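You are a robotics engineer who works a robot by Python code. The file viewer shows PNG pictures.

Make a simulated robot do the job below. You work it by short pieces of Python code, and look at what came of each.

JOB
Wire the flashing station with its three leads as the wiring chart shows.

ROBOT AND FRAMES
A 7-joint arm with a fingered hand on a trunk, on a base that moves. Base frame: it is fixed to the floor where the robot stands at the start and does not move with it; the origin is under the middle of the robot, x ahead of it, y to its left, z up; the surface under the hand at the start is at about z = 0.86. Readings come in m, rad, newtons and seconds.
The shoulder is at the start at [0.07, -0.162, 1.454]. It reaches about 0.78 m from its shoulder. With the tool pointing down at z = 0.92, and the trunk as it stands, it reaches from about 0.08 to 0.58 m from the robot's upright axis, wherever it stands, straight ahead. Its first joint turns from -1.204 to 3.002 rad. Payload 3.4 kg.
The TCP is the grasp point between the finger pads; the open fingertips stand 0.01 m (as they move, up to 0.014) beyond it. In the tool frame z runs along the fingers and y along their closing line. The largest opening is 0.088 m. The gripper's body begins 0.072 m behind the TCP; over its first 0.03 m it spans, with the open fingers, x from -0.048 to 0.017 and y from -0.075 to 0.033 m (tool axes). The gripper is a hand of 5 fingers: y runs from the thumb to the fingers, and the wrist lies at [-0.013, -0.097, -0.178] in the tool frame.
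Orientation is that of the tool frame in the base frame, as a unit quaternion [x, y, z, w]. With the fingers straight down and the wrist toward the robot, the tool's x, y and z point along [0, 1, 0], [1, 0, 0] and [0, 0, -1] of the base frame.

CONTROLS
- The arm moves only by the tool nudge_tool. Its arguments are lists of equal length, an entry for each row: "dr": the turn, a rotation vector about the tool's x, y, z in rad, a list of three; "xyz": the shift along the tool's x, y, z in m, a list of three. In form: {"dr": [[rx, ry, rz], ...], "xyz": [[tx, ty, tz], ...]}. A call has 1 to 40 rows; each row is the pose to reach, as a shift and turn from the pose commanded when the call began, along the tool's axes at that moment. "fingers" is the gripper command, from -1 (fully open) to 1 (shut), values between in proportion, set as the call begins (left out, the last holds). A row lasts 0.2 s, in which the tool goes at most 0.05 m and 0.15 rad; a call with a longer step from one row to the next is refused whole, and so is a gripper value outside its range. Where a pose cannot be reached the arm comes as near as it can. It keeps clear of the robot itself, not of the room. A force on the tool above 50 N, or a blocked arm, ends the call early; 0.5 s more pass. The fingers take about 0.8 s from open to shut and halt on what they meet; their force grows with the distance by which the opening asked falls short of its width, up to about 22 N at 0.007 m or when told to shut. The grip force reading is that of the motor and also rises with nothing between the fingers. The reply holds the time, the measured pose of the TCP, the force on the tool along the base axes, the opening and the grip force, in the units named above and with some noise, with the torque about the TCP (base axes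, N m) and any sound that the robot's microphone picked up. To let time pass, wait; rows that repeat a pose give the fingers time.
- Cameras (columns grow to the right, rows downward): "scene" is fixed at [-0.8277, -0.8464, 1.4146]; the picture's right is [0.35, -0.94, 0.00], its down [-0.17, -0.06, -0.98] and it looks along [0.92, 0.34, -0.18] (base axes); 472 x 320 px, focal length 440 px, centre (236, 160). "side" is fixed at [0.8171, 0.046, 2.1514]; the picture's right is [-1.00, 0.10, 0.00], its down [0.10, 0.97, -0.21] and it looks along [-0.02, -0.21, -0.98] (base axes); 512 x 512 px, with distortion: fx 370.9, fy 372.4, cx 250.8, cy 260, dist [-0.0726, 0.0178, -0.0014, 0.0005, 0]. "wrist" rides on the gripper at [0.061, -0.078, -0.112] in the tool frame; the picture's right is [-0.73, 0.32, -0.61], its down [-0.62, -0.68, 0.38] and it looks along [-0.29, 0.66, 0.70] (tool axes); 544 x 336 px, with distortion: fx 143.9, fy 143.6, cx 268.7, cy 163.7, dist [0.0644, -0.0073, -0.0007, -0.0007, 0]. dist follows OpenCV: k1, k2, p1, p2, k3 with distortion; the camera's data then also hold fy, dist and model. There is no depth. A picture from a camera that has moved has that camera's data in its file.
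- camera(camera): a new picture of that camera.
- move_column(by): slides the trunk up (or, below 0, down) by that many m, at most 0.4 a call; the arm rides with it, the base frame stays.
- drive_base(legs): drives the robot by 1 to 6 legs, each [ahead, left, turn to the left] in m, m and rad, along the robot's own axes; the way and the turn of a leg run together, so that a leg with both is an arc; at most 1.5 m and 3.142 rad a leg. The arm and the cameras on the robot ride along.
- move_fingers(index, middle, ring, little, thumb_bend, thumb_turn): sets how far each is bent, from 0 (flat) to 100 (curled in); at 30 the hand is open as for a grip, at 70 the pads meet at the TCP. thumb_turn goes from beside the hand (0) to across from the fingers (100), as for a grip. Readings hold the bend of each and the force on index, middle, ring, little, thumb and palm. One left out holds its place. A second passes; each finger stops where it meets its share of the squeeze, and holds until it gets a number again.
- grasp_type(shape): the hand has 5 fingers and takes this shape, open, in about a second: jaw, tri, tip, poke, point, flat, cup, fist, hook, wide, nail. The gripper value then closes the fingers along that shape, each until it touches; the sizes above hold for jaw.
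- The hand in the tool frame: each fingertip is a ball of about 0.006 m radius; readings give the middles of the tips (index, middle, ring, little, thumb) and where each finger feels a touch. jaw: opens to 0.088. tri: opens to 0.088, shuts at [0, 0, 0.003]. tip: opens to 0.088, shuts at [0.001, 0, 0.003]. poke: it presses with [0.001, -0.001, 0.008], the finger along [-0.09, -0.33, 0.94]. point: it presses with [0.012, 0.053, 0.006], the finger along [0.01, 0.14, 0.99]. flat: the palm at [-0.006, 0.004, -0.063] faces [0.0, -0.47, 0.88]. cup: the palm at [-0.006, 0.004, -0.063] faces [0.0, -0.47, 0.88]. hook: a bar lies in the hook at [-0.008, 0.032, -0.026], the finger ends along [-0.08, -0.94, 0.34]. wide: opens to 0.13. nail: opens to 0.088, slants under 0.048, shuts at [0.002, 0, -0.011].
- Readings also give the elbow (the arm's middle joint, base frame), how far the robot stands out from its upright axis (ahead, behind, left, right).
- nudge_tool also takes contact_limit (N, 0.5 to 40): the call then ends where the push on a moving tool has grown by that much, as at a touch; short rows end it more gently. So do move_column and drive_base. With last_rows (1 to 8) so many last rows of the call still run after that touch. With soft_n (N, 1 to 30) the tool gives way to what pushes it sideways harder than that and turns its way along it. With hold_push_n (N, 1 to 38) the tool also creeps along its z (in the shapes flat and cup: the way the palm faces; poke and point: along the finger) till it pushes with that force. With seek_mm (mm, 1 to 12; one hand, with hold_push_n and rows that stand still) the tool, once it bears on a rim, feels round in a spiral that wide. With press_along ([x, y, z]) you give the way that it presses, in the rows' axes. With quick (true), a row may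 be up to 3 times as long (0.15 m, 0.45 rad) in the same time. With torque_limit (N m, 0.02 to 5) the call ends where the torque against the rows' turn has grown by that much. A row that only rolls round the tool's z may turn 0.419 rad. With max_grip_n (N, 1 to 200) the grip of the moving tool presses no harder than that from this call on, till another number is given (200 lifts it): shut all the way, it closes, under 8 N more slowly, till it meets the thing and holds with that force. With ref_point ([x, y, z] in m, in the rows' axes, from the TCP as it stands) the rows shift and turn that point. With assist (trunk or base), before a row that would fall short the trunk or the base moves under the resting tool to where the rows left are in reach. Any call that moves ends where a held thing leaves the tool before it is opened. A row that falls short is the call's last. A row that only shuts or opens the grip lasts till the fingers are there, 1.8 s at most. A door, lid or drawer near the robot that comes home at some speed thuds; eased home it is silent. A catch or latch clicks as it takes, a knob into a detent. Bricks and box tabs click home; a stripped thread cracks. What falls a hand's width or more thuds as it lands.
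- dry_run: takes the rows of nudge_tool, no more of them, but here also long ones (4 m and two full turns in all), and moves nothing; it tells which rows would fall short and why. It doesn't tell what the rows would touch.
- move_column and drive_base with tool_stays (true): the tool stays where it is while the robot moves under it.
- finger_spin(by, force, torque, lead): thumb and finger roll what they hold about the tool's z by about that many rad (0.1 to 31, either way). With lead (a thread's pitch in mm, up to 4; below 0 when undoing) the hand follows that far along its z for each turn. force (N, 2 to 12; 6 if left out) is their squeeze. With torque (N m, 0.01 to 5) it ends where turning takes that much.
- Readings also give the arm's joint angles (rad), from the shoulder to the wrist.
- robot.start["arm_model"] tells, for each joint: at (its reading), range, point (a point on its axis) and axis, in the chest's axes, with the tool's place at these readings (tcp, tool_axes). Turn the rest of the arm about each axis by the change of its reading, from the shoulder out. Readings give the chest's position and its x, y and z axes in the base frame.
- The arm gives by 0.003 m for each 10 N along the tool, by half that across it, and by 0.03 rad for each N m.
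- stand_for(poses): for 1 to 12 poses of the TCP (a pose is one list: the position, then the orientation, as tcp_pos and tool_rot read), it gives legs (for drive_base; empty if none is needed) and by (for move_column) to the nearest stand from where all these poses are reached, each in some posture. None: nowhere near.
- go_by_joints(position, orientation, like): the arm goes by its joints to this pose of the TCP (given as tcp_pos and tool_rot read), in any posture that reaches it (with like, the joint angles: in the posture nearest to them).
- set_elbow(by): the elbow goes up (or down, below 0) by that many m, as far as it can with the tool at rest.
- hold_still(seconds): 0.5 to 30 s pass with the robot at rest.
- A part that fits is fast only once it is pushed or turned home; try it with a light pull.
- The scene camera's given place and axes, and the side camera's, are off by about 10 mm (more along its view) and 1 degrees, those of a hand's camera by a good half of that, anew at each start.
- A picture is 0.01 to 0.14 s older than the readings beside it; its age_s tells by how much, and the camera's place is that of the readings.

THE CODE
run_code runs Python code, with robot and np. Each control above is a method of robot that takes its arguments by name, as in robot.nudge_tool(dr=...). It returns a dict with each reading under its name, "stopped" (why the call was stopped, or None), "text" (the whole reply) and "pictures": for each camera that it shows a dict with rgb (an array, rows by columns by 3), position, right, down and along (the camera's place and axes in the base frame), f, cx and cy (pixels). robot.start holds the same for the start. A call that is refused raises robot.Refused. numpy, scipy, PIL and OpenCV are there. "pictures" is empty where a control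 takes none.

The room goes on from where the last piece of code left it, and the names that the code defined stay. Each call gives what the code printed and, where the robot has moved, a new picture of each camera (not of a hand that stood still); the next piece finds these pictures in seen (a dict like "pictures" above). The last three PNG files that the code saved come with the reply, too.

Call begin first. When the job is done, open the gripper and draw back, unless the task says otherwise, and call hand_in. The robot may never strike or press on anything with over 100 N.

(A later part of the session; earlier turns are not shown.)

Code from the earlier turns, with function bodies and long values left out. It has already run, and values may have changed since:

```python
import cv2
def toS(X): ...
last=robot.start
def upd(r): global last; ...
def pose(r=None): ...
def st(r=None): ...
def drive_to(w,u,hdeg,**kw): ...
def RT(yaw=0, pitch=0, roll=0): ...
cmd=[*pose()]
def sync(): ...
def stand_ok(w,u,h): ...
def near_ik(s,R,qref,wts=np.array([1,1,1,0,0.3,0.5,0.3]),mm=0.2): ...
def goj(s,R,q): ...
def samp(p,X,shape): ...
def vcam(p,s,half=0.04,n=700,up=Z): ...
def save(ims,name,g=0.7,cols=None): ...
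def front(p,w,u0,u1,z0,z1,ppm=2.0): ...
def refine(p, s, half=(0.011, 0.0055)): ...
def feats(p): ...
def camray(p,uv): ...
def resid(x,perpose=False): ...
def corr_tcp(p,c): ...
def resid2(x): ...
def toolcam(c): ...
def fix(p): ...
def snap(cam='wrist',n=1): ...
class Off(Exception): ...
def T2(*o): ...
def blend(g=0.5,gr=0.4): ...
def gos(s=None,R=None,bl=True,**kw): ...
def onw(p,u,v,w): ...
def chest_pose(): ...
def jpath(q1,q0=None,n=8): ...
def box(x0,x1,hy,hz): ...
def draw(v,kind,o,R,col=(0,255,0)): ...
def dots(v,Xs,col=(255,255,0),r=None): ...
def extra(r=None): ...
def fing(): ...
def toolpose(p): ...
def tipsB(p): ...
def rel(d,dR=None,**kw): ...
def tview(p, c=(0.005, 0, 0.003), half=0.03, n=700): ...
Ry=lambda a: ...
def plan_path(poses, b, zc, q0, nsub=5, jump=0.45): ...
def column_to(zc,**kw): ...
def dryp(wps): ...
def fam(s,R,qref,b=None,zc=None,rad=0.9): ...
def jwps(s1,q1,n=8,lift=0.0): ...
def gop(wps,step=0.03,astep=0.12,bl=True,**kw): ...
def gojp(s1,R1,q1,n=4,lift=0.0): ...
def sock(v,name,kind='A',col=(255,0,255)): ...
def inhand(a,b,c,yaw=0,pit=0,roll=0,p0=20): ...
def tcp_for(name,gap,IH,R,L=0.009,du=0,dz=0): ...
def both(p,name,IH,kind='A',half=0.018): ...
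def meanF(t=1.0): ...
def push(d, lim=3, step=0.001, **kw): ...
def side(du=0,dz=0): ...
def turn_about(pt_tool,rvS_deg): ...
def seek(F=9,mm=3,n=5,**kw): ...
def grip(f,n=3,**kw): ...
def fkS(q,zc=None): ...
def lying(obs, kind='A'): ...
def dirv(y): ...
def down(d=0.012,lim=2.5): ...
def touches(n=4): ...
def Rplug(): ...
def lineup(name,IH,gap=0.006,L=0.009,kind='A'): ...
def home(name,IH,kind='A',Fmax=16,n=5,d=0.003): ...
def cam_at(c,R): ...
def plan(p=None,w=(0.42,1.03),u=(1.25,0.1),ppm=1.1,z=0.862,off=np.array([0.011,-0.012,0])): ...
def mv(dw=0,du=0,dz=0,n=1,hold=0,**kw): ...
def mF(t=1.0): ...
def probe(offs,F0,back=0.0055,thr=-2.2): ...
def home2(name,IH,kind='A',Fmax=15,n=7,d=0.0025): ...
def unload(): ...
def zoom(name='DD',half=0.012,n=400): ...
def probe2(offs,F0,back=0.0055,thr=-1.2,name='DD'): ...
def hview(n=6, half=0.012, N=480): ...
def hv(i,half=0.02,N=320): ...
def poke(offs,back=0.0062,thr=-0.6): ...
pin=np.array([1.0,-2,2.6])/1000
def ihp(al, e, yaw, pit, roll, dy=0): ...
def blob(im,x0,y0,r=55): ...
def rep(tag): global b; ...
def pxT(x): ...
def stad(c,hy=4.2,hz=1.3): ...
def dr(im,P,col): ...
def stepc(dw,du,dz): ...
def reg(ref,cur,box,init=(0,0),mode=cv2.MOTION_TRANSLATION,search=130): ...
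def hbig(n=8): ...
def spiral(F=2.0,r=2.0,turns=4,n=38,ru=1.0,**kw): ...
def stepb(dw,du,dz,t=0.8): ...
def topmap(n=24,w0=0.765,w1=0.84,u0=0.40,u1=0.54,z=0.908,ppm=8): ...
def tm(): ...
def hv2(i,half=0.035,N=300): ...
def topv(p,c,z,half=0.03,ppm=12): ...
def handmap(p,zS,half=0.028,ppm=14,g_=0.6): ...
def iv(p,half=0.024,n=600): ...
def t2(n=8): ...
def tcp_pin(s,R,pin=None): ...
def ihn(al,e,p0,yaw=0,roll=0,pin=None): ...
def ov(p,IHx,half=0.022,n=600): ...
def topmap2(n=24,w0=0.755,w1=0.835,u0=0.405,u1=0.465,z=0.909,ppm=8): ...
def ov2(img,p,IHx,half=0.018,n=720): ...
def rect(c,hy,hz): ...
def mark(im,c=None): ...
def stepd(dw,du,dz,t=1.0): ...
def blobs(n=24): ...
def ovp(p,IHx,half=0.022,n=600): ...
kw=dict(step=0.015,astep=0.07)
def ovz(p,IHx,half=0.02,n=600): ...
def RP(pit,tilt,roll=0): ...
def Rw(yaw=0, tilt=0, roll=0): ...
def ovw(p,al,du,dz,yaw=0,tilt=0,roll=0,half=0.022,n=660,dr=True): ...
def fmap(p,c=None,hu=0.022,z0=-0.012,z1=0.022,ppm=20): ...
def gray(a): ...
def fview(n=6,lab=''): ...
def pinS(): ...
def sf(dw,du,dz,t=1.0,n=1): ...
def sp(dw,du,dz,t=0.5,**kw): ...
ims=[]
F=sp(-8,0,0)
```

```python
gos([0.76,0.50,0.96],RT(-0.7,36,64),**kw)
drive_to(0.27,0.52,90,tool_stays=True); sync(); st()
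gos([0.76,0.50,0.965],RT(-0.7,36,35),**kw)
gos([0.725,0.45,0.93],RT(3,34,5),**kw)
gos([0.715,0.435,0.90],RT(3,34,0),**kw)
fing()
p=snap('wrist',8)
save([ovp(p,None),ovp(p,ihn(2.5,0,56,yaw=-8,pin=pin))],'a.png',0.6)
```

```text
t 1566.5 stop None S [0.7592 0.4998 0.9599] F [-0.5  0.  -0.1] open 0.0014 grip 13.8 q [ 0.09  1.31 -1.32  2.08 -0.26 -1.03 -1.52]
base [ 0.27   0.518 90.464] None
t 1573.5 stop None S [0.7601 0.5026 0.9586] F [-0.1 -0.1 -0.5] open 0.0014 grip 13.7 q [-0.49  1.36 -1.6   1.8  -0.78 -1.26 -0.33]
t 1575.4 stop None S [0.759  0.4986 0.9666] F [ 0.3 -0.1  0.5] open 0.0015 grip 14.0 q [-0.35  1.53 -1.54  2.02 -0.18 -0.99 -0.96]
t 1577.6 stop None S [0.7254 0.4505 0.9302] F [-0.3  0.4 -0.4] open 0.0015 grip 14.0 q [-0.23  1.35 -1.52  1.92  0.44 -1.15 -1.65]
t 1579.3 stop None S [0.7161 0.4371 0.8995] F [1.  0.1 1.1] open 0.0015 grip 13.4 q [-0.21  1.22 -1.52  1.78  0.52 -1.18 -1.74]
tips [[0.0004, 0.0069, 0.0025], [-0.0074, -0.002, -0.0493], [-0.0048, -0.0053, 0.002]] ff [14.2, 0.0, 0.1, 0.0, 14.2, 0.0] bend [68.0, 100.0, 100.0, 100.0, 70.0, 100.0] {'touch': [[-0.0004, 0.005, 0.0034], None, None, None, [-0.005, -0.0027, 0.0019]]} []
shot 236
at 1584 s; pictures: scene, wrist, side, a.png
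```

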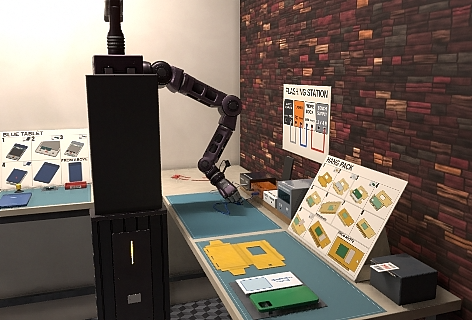

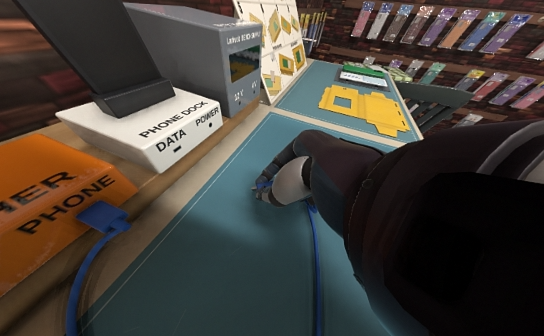

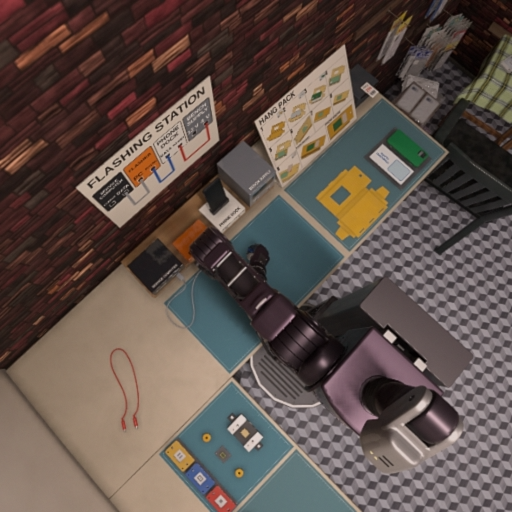

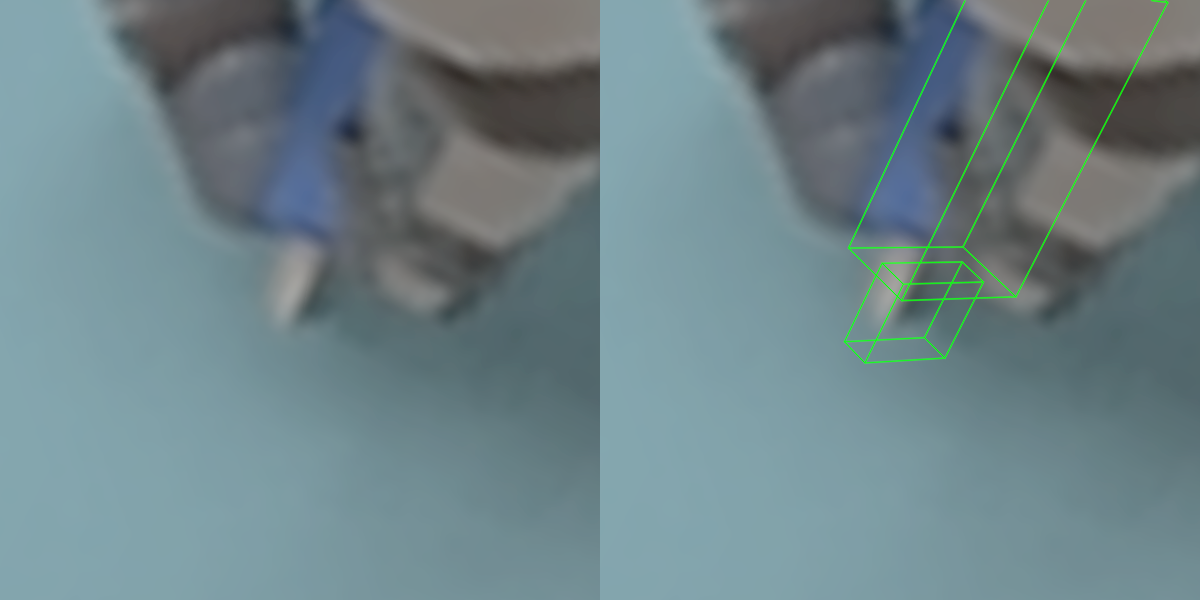

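```python
gos([0.712,0.432,0.880],RT(3,34,10),step=0.008,astep=0.05)
down(0.014,2.0)
grip(0.88,n=4,max_grip_n=6)
p=snap('wrist',8); a1=ovp(p,None)
grip(0.78,n=4)
p=snap('wrist',8); a2=ovp(p,None)
save([a1,a2,handmap(p,0.868,half=0.0215)[:600,:600]],'a.png',0.6)
```

```text
t 1589.6 stop None S [0.7117 0.4299 0.8797] F [0.1 0.3 0.3] open 0.0015 grip 14.0 q [-0.29  1.19 -1.52  1.73  0.3  -1.07 -1.54]
t 1591.8 stop stopped in row 8: the force on the tool changed by as much as was asked; the commanded pose now lies on the row's line, as far along as the tool got S [0.7111 0.4319 0.8718] F [-0.3 -0.   0.6] open 0.0016 grip 13.8 q [-0.28  1.17 -1.52  1.7   0.32 -1.06 -1.56]
t 1593.5 stop None S [0.7111 0.4318 0.8715] F [0.5 0.3 0.4] open 0.0061 grip 0.0 q [-0.28  1.17 -1.52  1.7   0.32 -1.06 -1.56]
tips [[0.0012, 0.0087, 0.004], [-0.0066, -0.0033, -0.0403], [0.0009, -0.0101, 0.0028]] ff [0.5, 0.0, 0.0, 0.0, 0.4, 0.0] bend [66.0, 93.0, 95.0, 96.0, 67.0, 100.0] {'touch': [[0.0002, 0.0042, 0.0027], None, None, None, [0.0018, -0.0038, 0.0051]]} []
shot 237
t 1595.0 stop None S [0.7111 0.4318 0.8716] F [1.  0.9 0.1] open 0.0085 grip 0.0 q [-0.28  1.17 -1.52  1.7   0.32 -1.06 -1.56]
tips [[0.0013, 0.0107, 0.0025], [-0.0066, -0.0033, -0.0403], [0.0001, -0.0124, 0.003]] ff [0.4, 0.0, 0.0, 0.0, 0.1, 0.1] bend [65.0, 93.0, 95.0, 96.0, 67.0, 100.0] {} []
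shot 238
at 1595 s; pictures: scene, wrist, side, a.png
```

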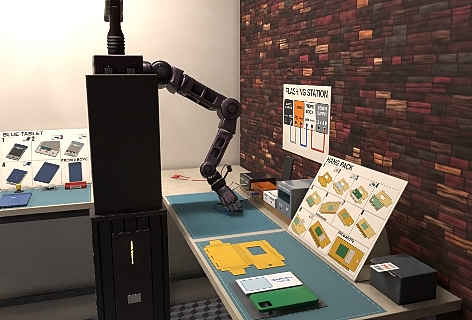

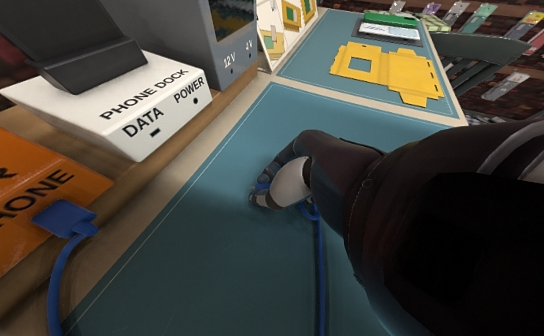

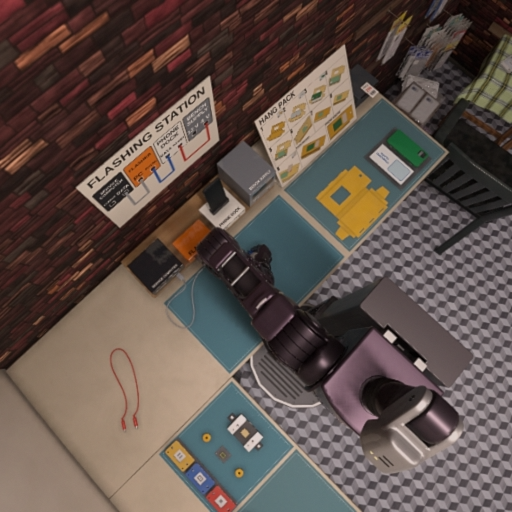

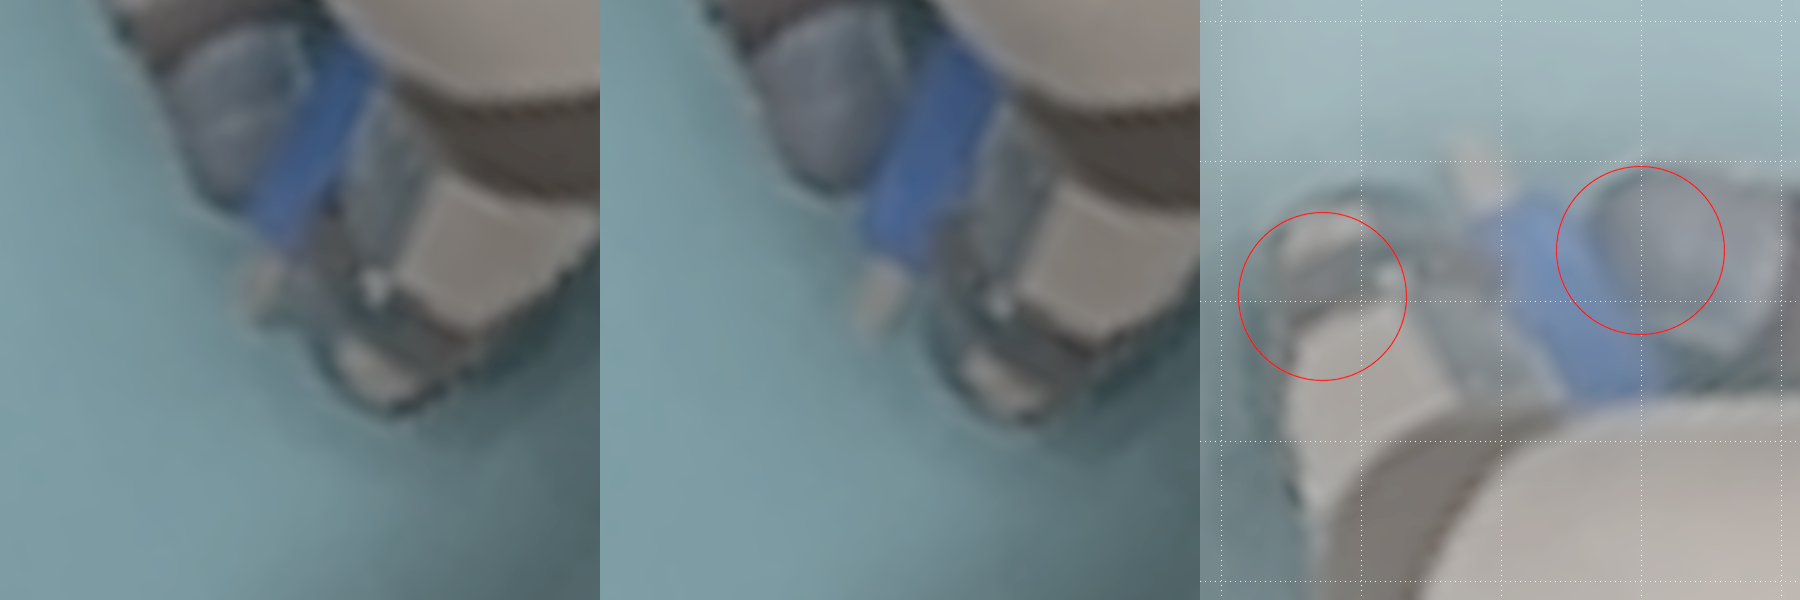

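```python
grip(0.5,n=4)
mv(0,0,0.03,n=5)
gos([0.70,0.435,0.905],RT(20,10,0),step=0.01,astep=0.07)
upd(robot.grasp_type(shape='tri')); sync()
grip(0.4,n=5)
print(np.array(last['fingertips']))
p=snap('wrist',8)
save([topv(p,[0.705,0.43],0.867),vcam(p,[0.705,0.43,0.867],0.05,720)['rgb']],'a.png',1.0)
```

```text
t 1596.4 stop None S [0.7107 0.4323 0.8723] F [-0.1  1.3  3.3] open 0.0206 grip 0.0 q [-0.28  1.17 -1.52  1.7   0.31 -1.06 -1.55]
tips [[0.001, 0.0166, 0.0028], [-0.0066, -0.0033, -0.0403], [0.0003, -0.0171, 0.003]] ff [3.4, 0.0, 0.1, 0.1, 0.0, 0.0] bend [60.0, 93.0, 95.0, 96.0, 61.0, 100.0] {'touch': [[-0.004, 0.0167, 0.0093], None, None, None, None]} []
t 1600.0 stop None S [0.6996 0.4345 0.905 ] F [0.8 0.6 0.7] open 0.0224 grip 0.0 q [-0.21  1.35 -1.6   1.87  0.4  -0.92 -2.12]
t 1603.4 stop None S [0.6994 0.434  0.9049] F [ 0.1 -0.6  0.3] open 0.0267 grip 0.1 q [-0.21  1.35 -1.6   1.87  0.4  -0.92 -2.12]
tips [[0.0069, 0.0187, 0.0032], [-0.008, 0.0197, 0.0026], [0.0007, -0.0188, 0.0015]] ff [0.1, 0.1, 0.0, 0.0, 0.1, 0.0] bend [58.0, 58.0, 95.0, 96.0, 58.0, 100.0] {} []
[[ 0.0069  0.0187  0.0032]
 [-0.008   0.0197  0.0026]
 [-0.0207 -0.0063 -0.0457]
 [-0.0319 -0.0071 -0.0534]
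 [ 0.0007 -0.0188  0.0015]]
shot 239
at 1603 s; pictures: scene, wrist, side, a.png
```

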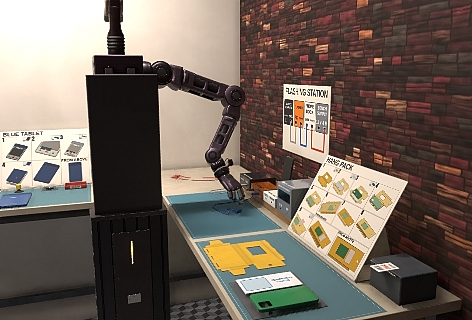

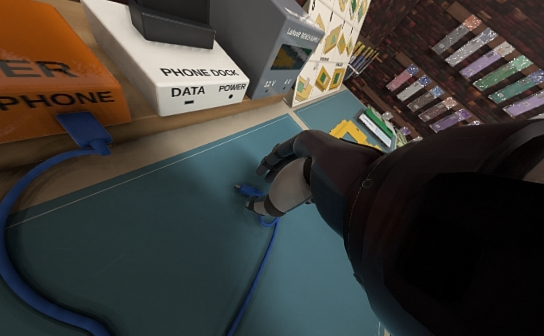

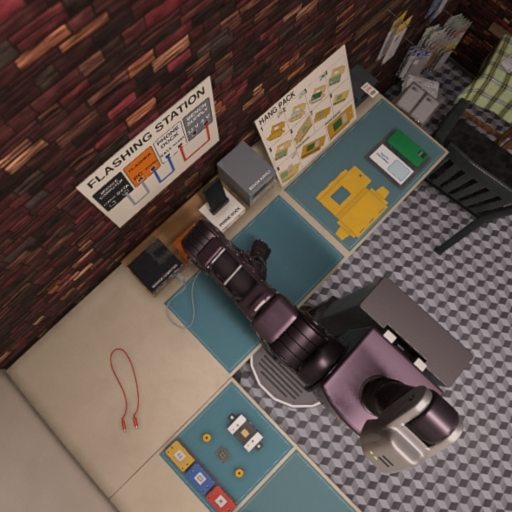

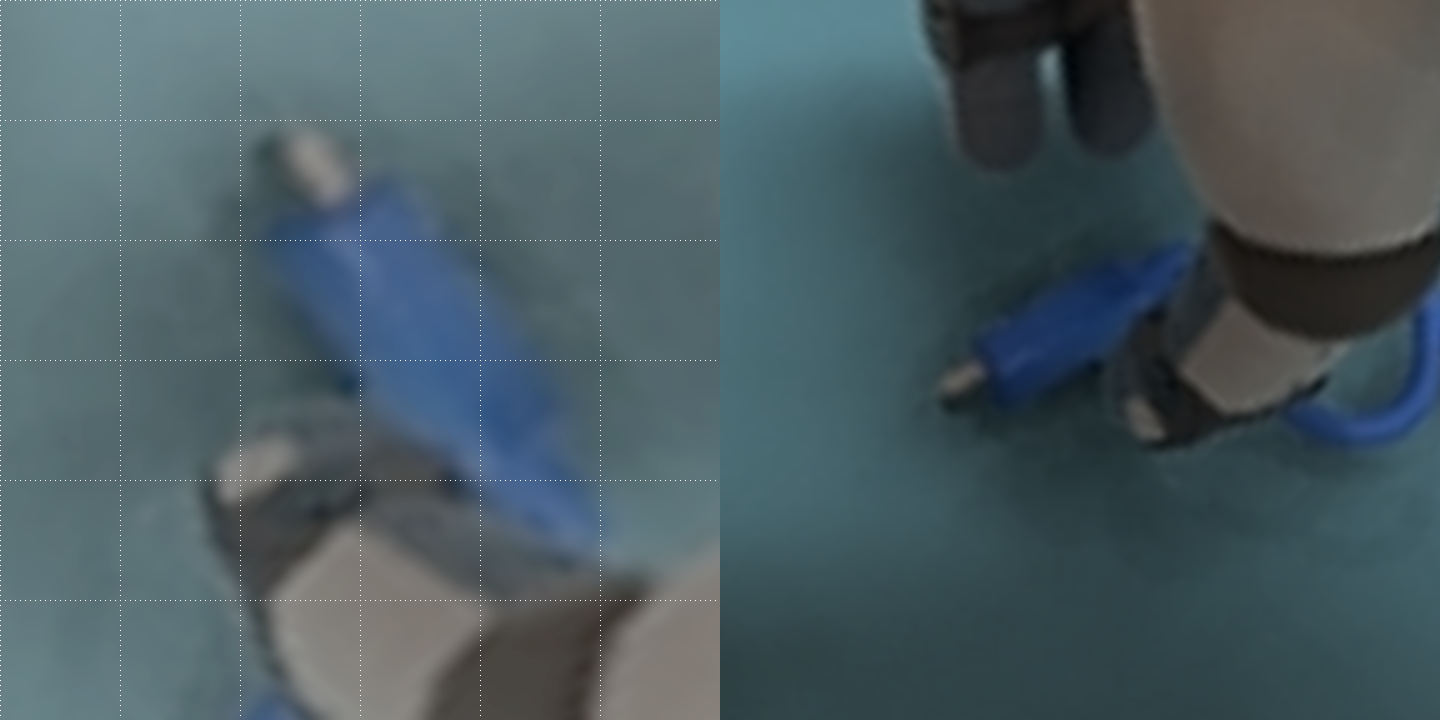

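```python
R=RT(33,1,0)
gos([0.704,0.4257,0.897],R,step=0.01,astep=0.07)
gos([0.704,0.4257,0.879],R,step=0.006)
p=snap('wrist',8)
save([handmap(p,0.868,half=0.025),topv(p,[0.705,0.43],0.868)[:700,:700]],'a.png',0.9)
```

```text
t 1604.6 stop None S [0.7028 0.4265 0.897 ] F [ 0.1 -0.1  0.1] open 0.0267 grip 0.1 q [-0.2   1.35 -1.65  1.82  0.37 -0.85 -2.37]
t 1605.7 stop None S [0.7051 0.4261 0.8788] F [ 0.2 -0.3 -1.7] open 0.0267 grip 0.1 q [-0.19  1.3  -1.65  1.74  0.39 -0.83 -2.39]
shot 240
at 1606 s; pictures: scene, wrist, side, a.png
```

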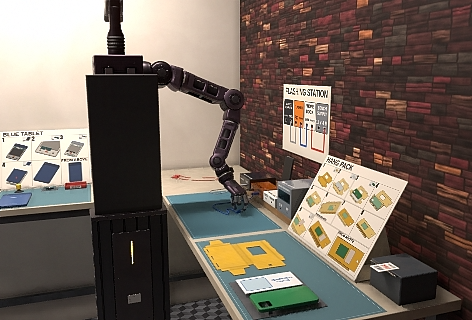

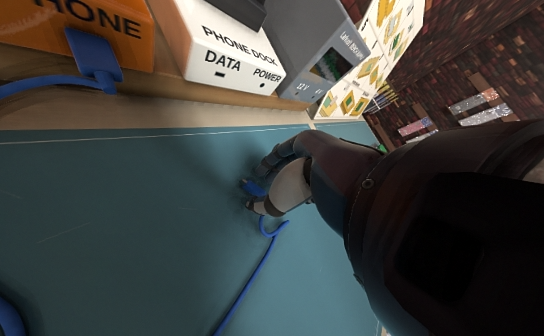

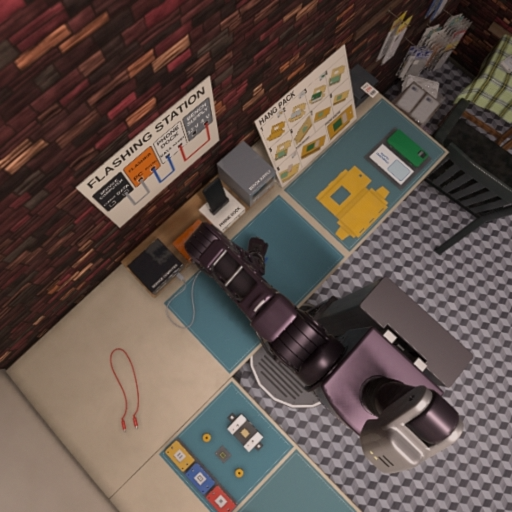

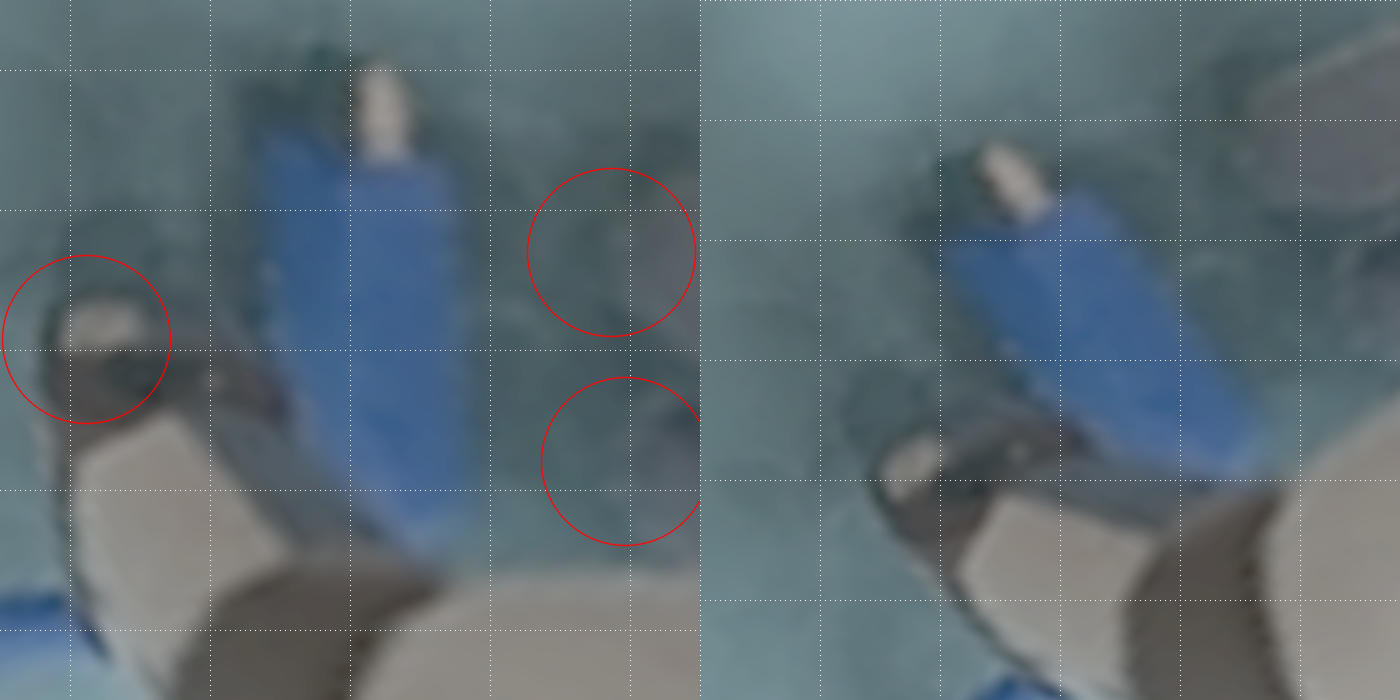

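```python
d=-0.0012*np.array([np.cos(np.radians(33)),np.sin(np.radians(33))])
mv(d[0],d[1],0,n=1)
down(0.012,2.0)
print(mF(0.8)); fing()
p=snap('wrist',6); h1=handmap(p,0.868,half=0.025)
save([h1],'a.png',0.9)
```

```text
t 1608.2 stop stopped in row 8: the force on the tool changed by as much as was asked; the commanded pose now lies on the row's line, as far along as the tool got S [0.7039 0.4259 0.8704] F [-0.1 -0.1  0. ] open 0.0268 grip 0.0 q [-0.19  1.27 -1.65  1.7   0.4  -0.82 -2.4 ]
[-0.1677 -0.0298  0.2   ]
tips [[0.0069, 0.0187, 0.0032], [-0.008, 0.0197, 0.0026], [0.0007, -0.0188, 0.0015]] ff [0.0, 0.0, 0.1, 0.0, 0.0, 0.0] bend [58.0, 58.0, 95.0, 96.0, 58.0, 100.0] {} []
shot 241
at 1609 s; pictures: scene, wrist, side, a.png
```

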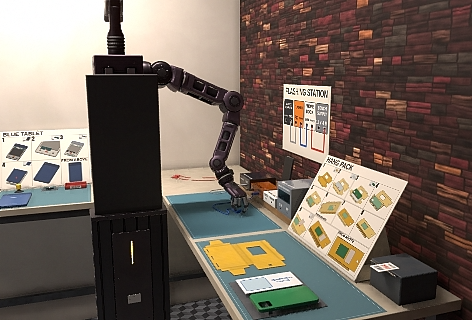

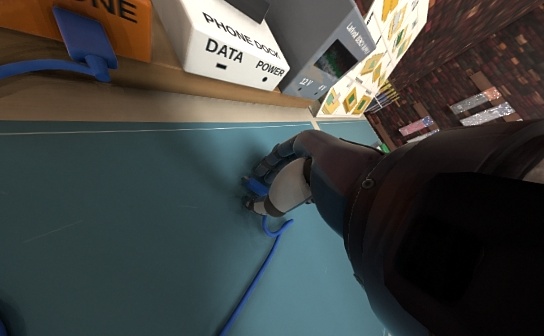

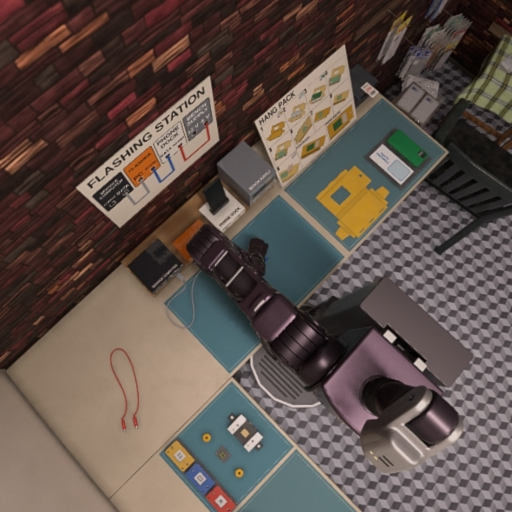

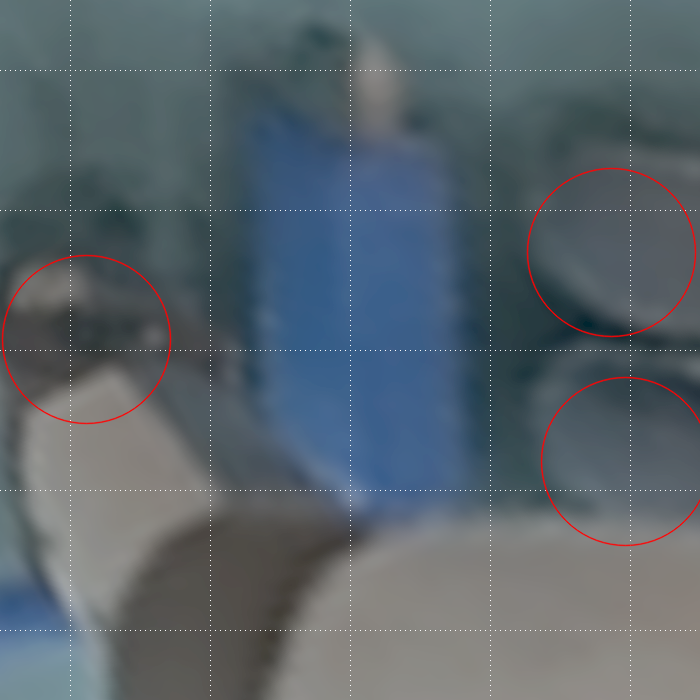

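```python
grip(1.0,n=4,max_grip_n=7)
upd(robot.hold_still(seconds=1.0)); fing()
p=snap('wrist',6); h1=handmap(p,0.868,half=0.025)
mv(0,0,0.025,n=4)
upd(robot.hold_still(seconds=1.0)); fing()
p=snap('wrist',8); h2=handmap(p,toS(pose()[0])[2]-0.0028,half=0.025)
save([h1,h2],'a.png',0.9)
```

```text
t 1611.2 stop None S [0.7037 0.4258 0.8705] F [-0.4  1.1 -0.1] open 0.0033 grip 7.2 q [-0.19  1.27 -1.65  1.7   0.4  -0.82 -2.4 ]
tips [[0.0084, 0.0057, 0.0045], [-0.0063, 0.0074, 0.0027], [0.0, -0.0102, 0.0018]] ff [3.5, 3.7, 0.0, 0.0, 7.1, 0.0] bend [69.0, 69.0, 100.0, 100.0, 67.0, 100.0] {'touch': [[0.0085, 0.0026, 0.0035], [-0.0067, 0.0035, 0.0035], None, None, [0.0001, -0.0051, 0.0025]]} []
tips [[0.0084, 0.0057, 0.0045], [-0.0063, 0.0074, 0.0027], [0.0009, -0.0104, 0.0024]] ff [3.5, 3.4, 0.0, 0.0, 7.0, 0.0] bend [69.0, 69.0, 100.0, 100.0, 68.0, 100.0] {'touch': [[0.0083, 0.0028, 0.0044], [-0.0067, 0.0032, 0.0032], None, None, [0.0014, -0.0054, 0.0034]]} []
shot 242
tips [[0.0078, 0.0079, 0.0046], [-0.0063, 0.0074, 0.0027], [0.0009, -0.0104, 0.0024]] ff [3.6, 3.3, 0.0, 0.1, 6.9, 0.0] bend [68.0, 69.0, 100.0, 100.0, 68.0, 100.0] {'touch': [[0.0088, 0.0025, 0.0033], [-0.0077, 0.0023, 0.0029], None, None, [0.0008, -0.0048, 0.0037]]} []
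shot 243
at 1614 s; pictures: scene, wrist, side, a.png
```

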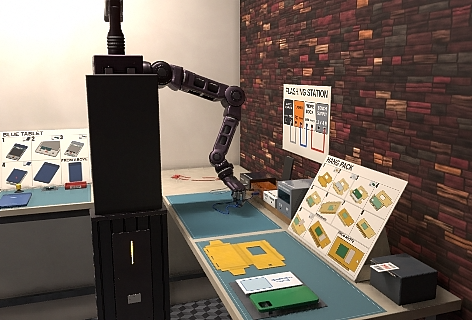

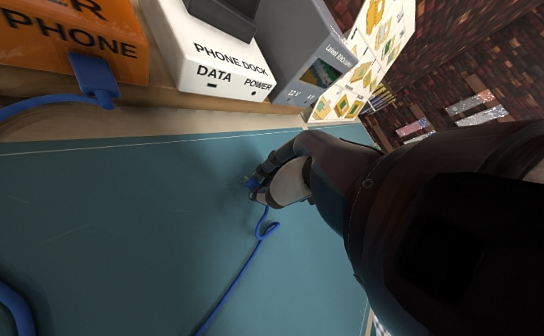

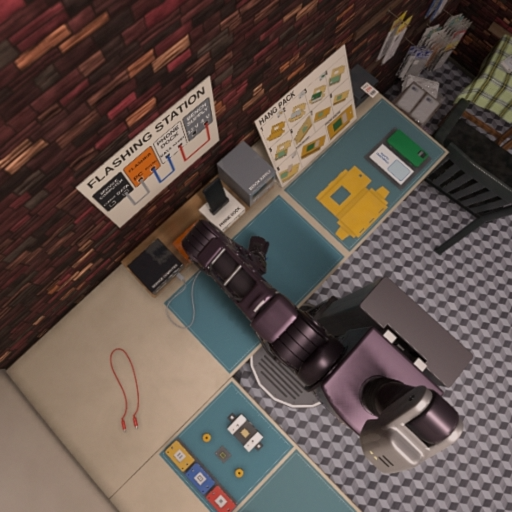

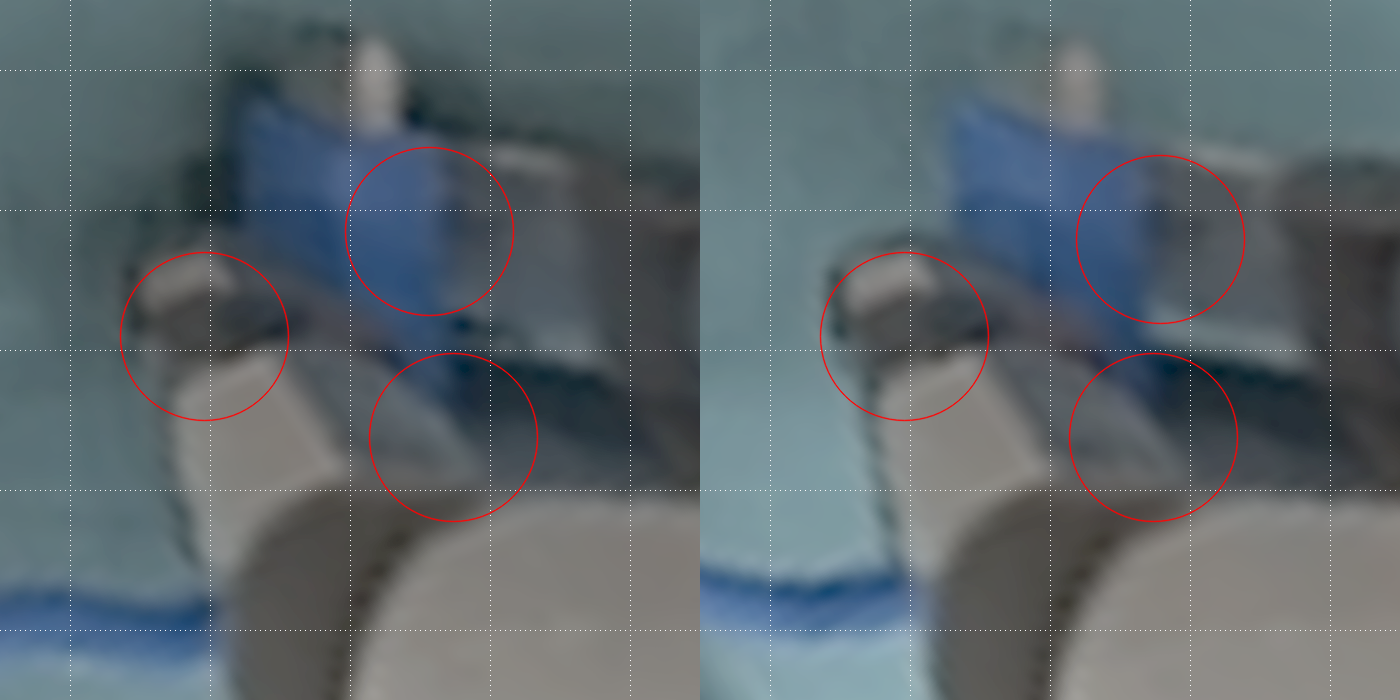

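```python
gos([0.71,0.44,0.93],RT(15,18,3),**kw)
gos([0.73,0.46,0.95],RT(2,32,12),**kw)
gos([0.76,0.50,0.965],RT(-0.7,36,35),**kw)
gos([0.76,0.50,0.96],RT(-0.7,36,64),**kw)
drive_to(0.30,0.421,60,tool_stays=True); sync(); st()
gos([0.765,0.47,0.945],RT(-0.7,32,90),**kw)
touches(4)
pinT=np.array([0.0008,-0.0014,0.003])
def ovt(p,al=15,e=0,p0=0,yaw=0,roll=0,half=0.024,n=660,dr=True):
    o,R=toolpose(p); v=vcam(p,toS(o+R@(pinT+[0.006,0,0.002])),half,n)
    if dr:
        a,Rr=ihn(al,e,p0,yaw,roll,pin=pinT); draw(v,'C',o+R@a,R@Rr)
    return v['rgb']
p=snap('wrist',8); save([ovt(p,dr=False),ovt(p)],'a.png',0.7)
```

```text
t 1616.3 stop None S [0.7101 0.4403 0.9306] F [ 0.7 -0.2  0.3] open 0.0022 grip 6.7 q [-0.25  1.42 -1.58  1.96  0.33 -0.97 -1.9 ]
t 1618.0 stop None S [0.7319 0.4594 0.9494] F [ 0.1  0.4 -0.1] open 0.0022 grip 7.8 q [-0.26  1.46 -1.53  2.01  0.3  -1.04 -1.51]
t 1619.6 stop None S [0.7593 0.5007 0.9646] F [0.4 0.5 0.7] open 0.0022 grip 7.5 q [-0.34  1.53 -1.54  2.02 -0.17 -0.98 -0.96]
t 1621.6 stop None S [0.7587 0.5006 0.9603] F [ 0.3 -0.7 -0.4] open 0.0022 grip 6.7 q [-0.5   1.36 -1.6   1.8  -0.78 -1.27 -0.32]
base [ 0.299  0.421 60.384] None
t 1628.7 stop None S [0.7586 0.5038 0.96  ] F [ 0.4 -0.2 -0.2] open 0.0024 grip 7.4 q [ 0.07  1.31 -1.26  2.08 -0.23 -1.03 -1.56]
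t 1630.7 stop None S [0.7644 0.4704 0.9456] F [-0.1 -0.  -0.9] open 0.0025 grip 7.4 q [-0.19  1.26 -1.24  1.75 -1.18 -0.89 -0.64]
touch [[7.1, 3.0, 2.9], [-7.8, 2.2, 3.2], [1.1, -5.6, 2.8]] centres [[6.9, 6.5, 2.9], [-8.3, 7.4, 3.0], [1.7, -10.7, 2.8]] y0 -1.5 slope 3.4 [4.3, 3.0, 0.1, 0.1, 7.3, 0.0]
shot 244
at 1633 s; pictures: scene, wrist, side, a.png
```

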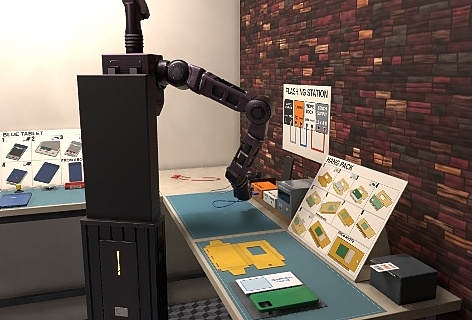

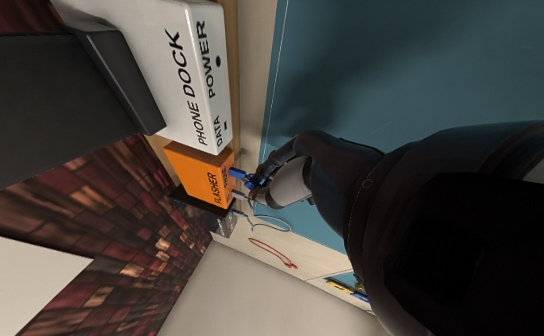

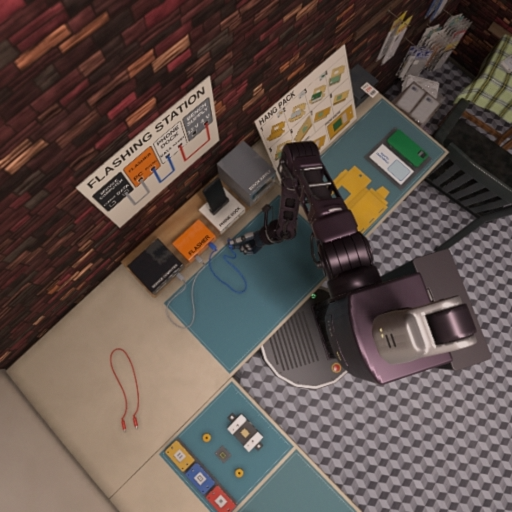

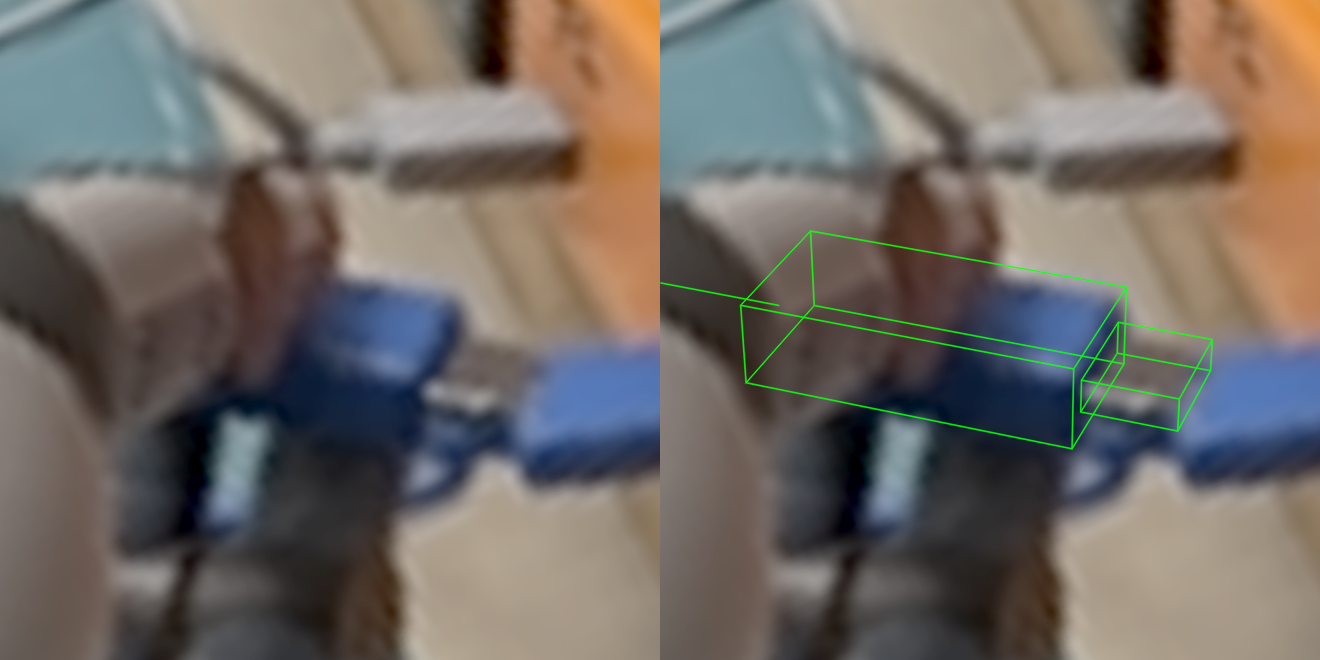

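```python
pin2=pinT
R=RT(-0.7,28,90)
gos(tcp_pin([0.785,0.480,0.93],R,pinT),R,**kw)
gos(tcp_pin([0.798,0.480,0.918],R,pinT),R,step=0.008)
F0=mF(1.5)
push(0.012,lim=2.0)
p=snap('wrist',8)
save([vcam(p,[0.815,0.467,0.918],0.035,700),cv2.resize(topmap2(12,0.77,0.85,0.44,0.50,0.92,8),(1050,700))],'a.png',0.7)
print(toS(p['position']))
```

```text
t 1633.7 stop None S [0.7855 0.4772 0.9286] F [-0.2 -0.4 -0.8] open 0.003 grip 7.7 q [-0.14  1.23 -1.24  1.6  -1.32 -0.78 -0.51]
t 1634.8 stop None S [0.7946 0.4792 0.916 ] F [ 0.3 -0.4 -0.2] open 0.003 grip 7.0 q [-0.12  1.2  -1.24  1.52 -1.37 -0.75 -0.45]
push -> [0.8063 0.4781 0.9157] F [-0.4 -0.5 -1.2]  []
shot 245
[0.7952 0.3412 0.9991]
at 1639 s; pictures: scene, wrist, side, a.png
```

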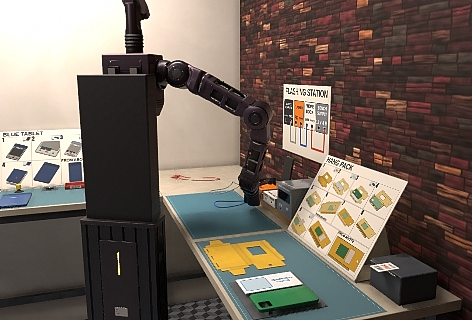

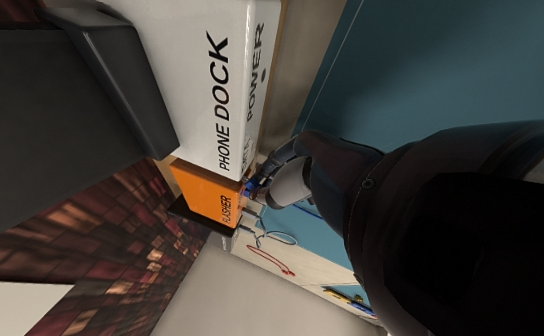

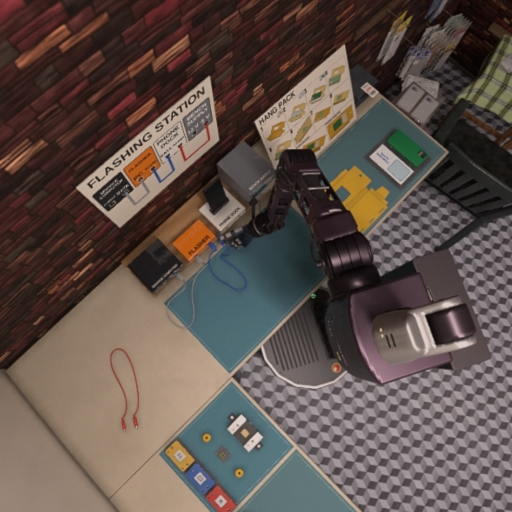

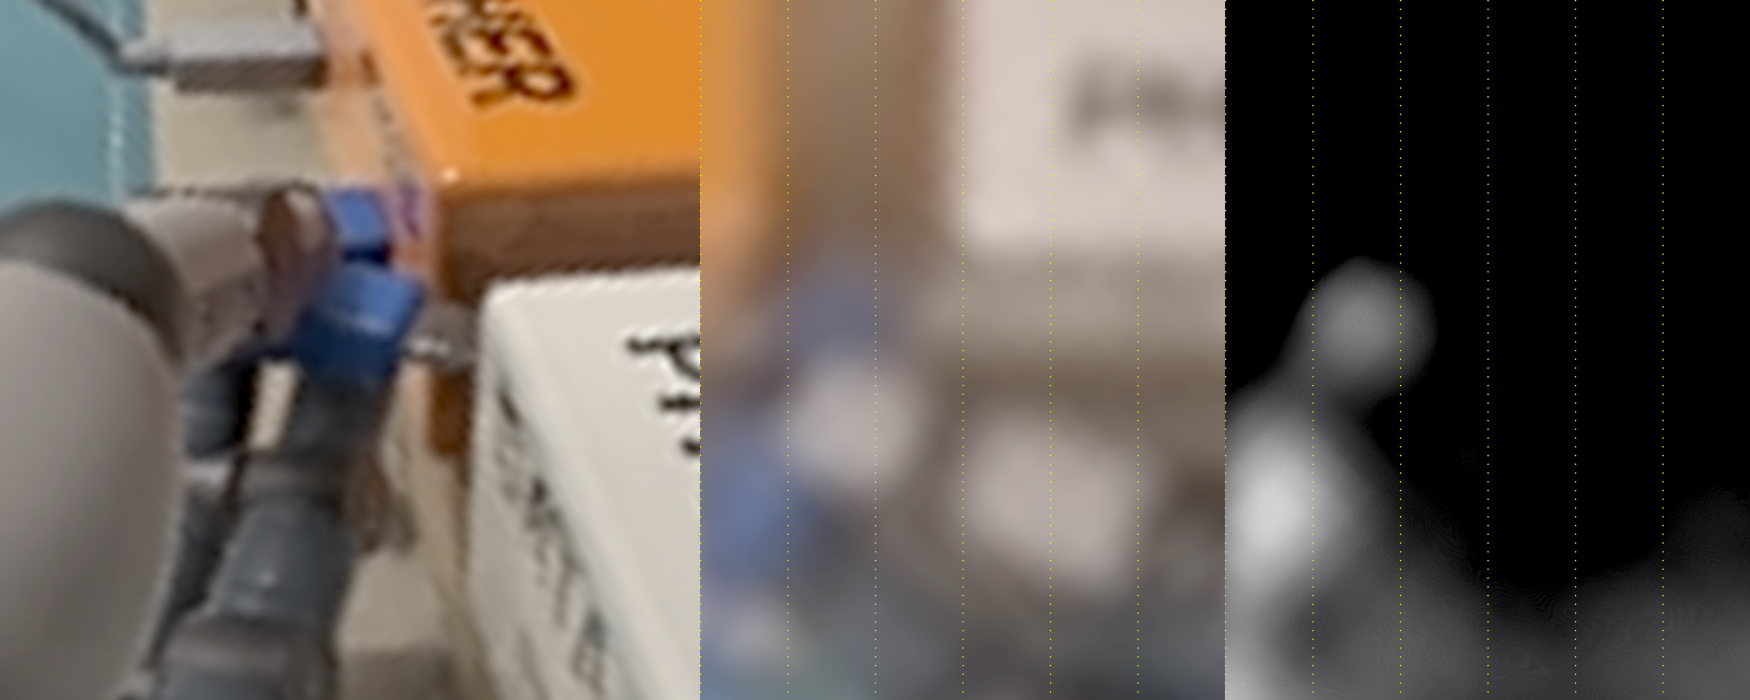

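```python
push(0.0045,lim=2.0)
P0=snap('wrist',6); cfix=pinT+np.array([0.006,0,0.002])
def sq(dw,du,dz,t=0.8,half=0.022,**kw):
    mv(dw/1000,du/1000,dz/1000,n=1,**kw); F=mF(t)-F0; ff=last['finger forces']
    print(len(ims),(toS(cmd[0]+cmd[1]@pin2)*1000).round(1),pinS().round(1),F.round(1),ff[0],ff[1],ff[4],(np.array(last['fingertips'])[[0,1,4]]*1000).round(1).tolist(),extra())
    im=hview(3,half=half,N=480)[60:420].copy(); cv2.putText(im,'%d F %.1f %.1f %.1f'%(len(ims),*F),(5,22),0,0.7,(255,255,0),2); ims.append(im); return F
ims=[]
for k in range(6):
    F=sq(0,-1.5,0)
    if F[1]>1.2 or np.linalg.norm(F)>3: break
save(ims,'a.png',0.7,cols=3)
```

```text
push -> [0.8094 0.4777 0.916 ] F [0.3 1.2 0.5]  []
shot 246
0 [813.9 479.  917.7] [812.5 477.2 917.5] [-0.3  0.4  0.1] 4.2 3.2 7.5 [[6.6, 6.2, 4.1], [-8.3, 6.2, 2.8], [0.3, -9.5, 1.9]] []
1 [813.9 477.5 917.7] [812.6 476.3 917.3] [-0.1 -0.  -0.1] 4.3 3.3 7.5 [[6.6, 6.2, 4.1], [-8.3, 6.2, 2.8], [0.3, -9.5, 1.9]] []
2 [813.9 476.  917.7] [813.  474.9 918.3] [-0.2  1.2  0.2] 3.8 3.6 7.3 [[6.6, 6.2, 4.1], [-8.3, 6.2, 2.8], [0.3, -9.5, 1.9]] []
at 1645 s; pictures: scene, wrist, side, a.png
```

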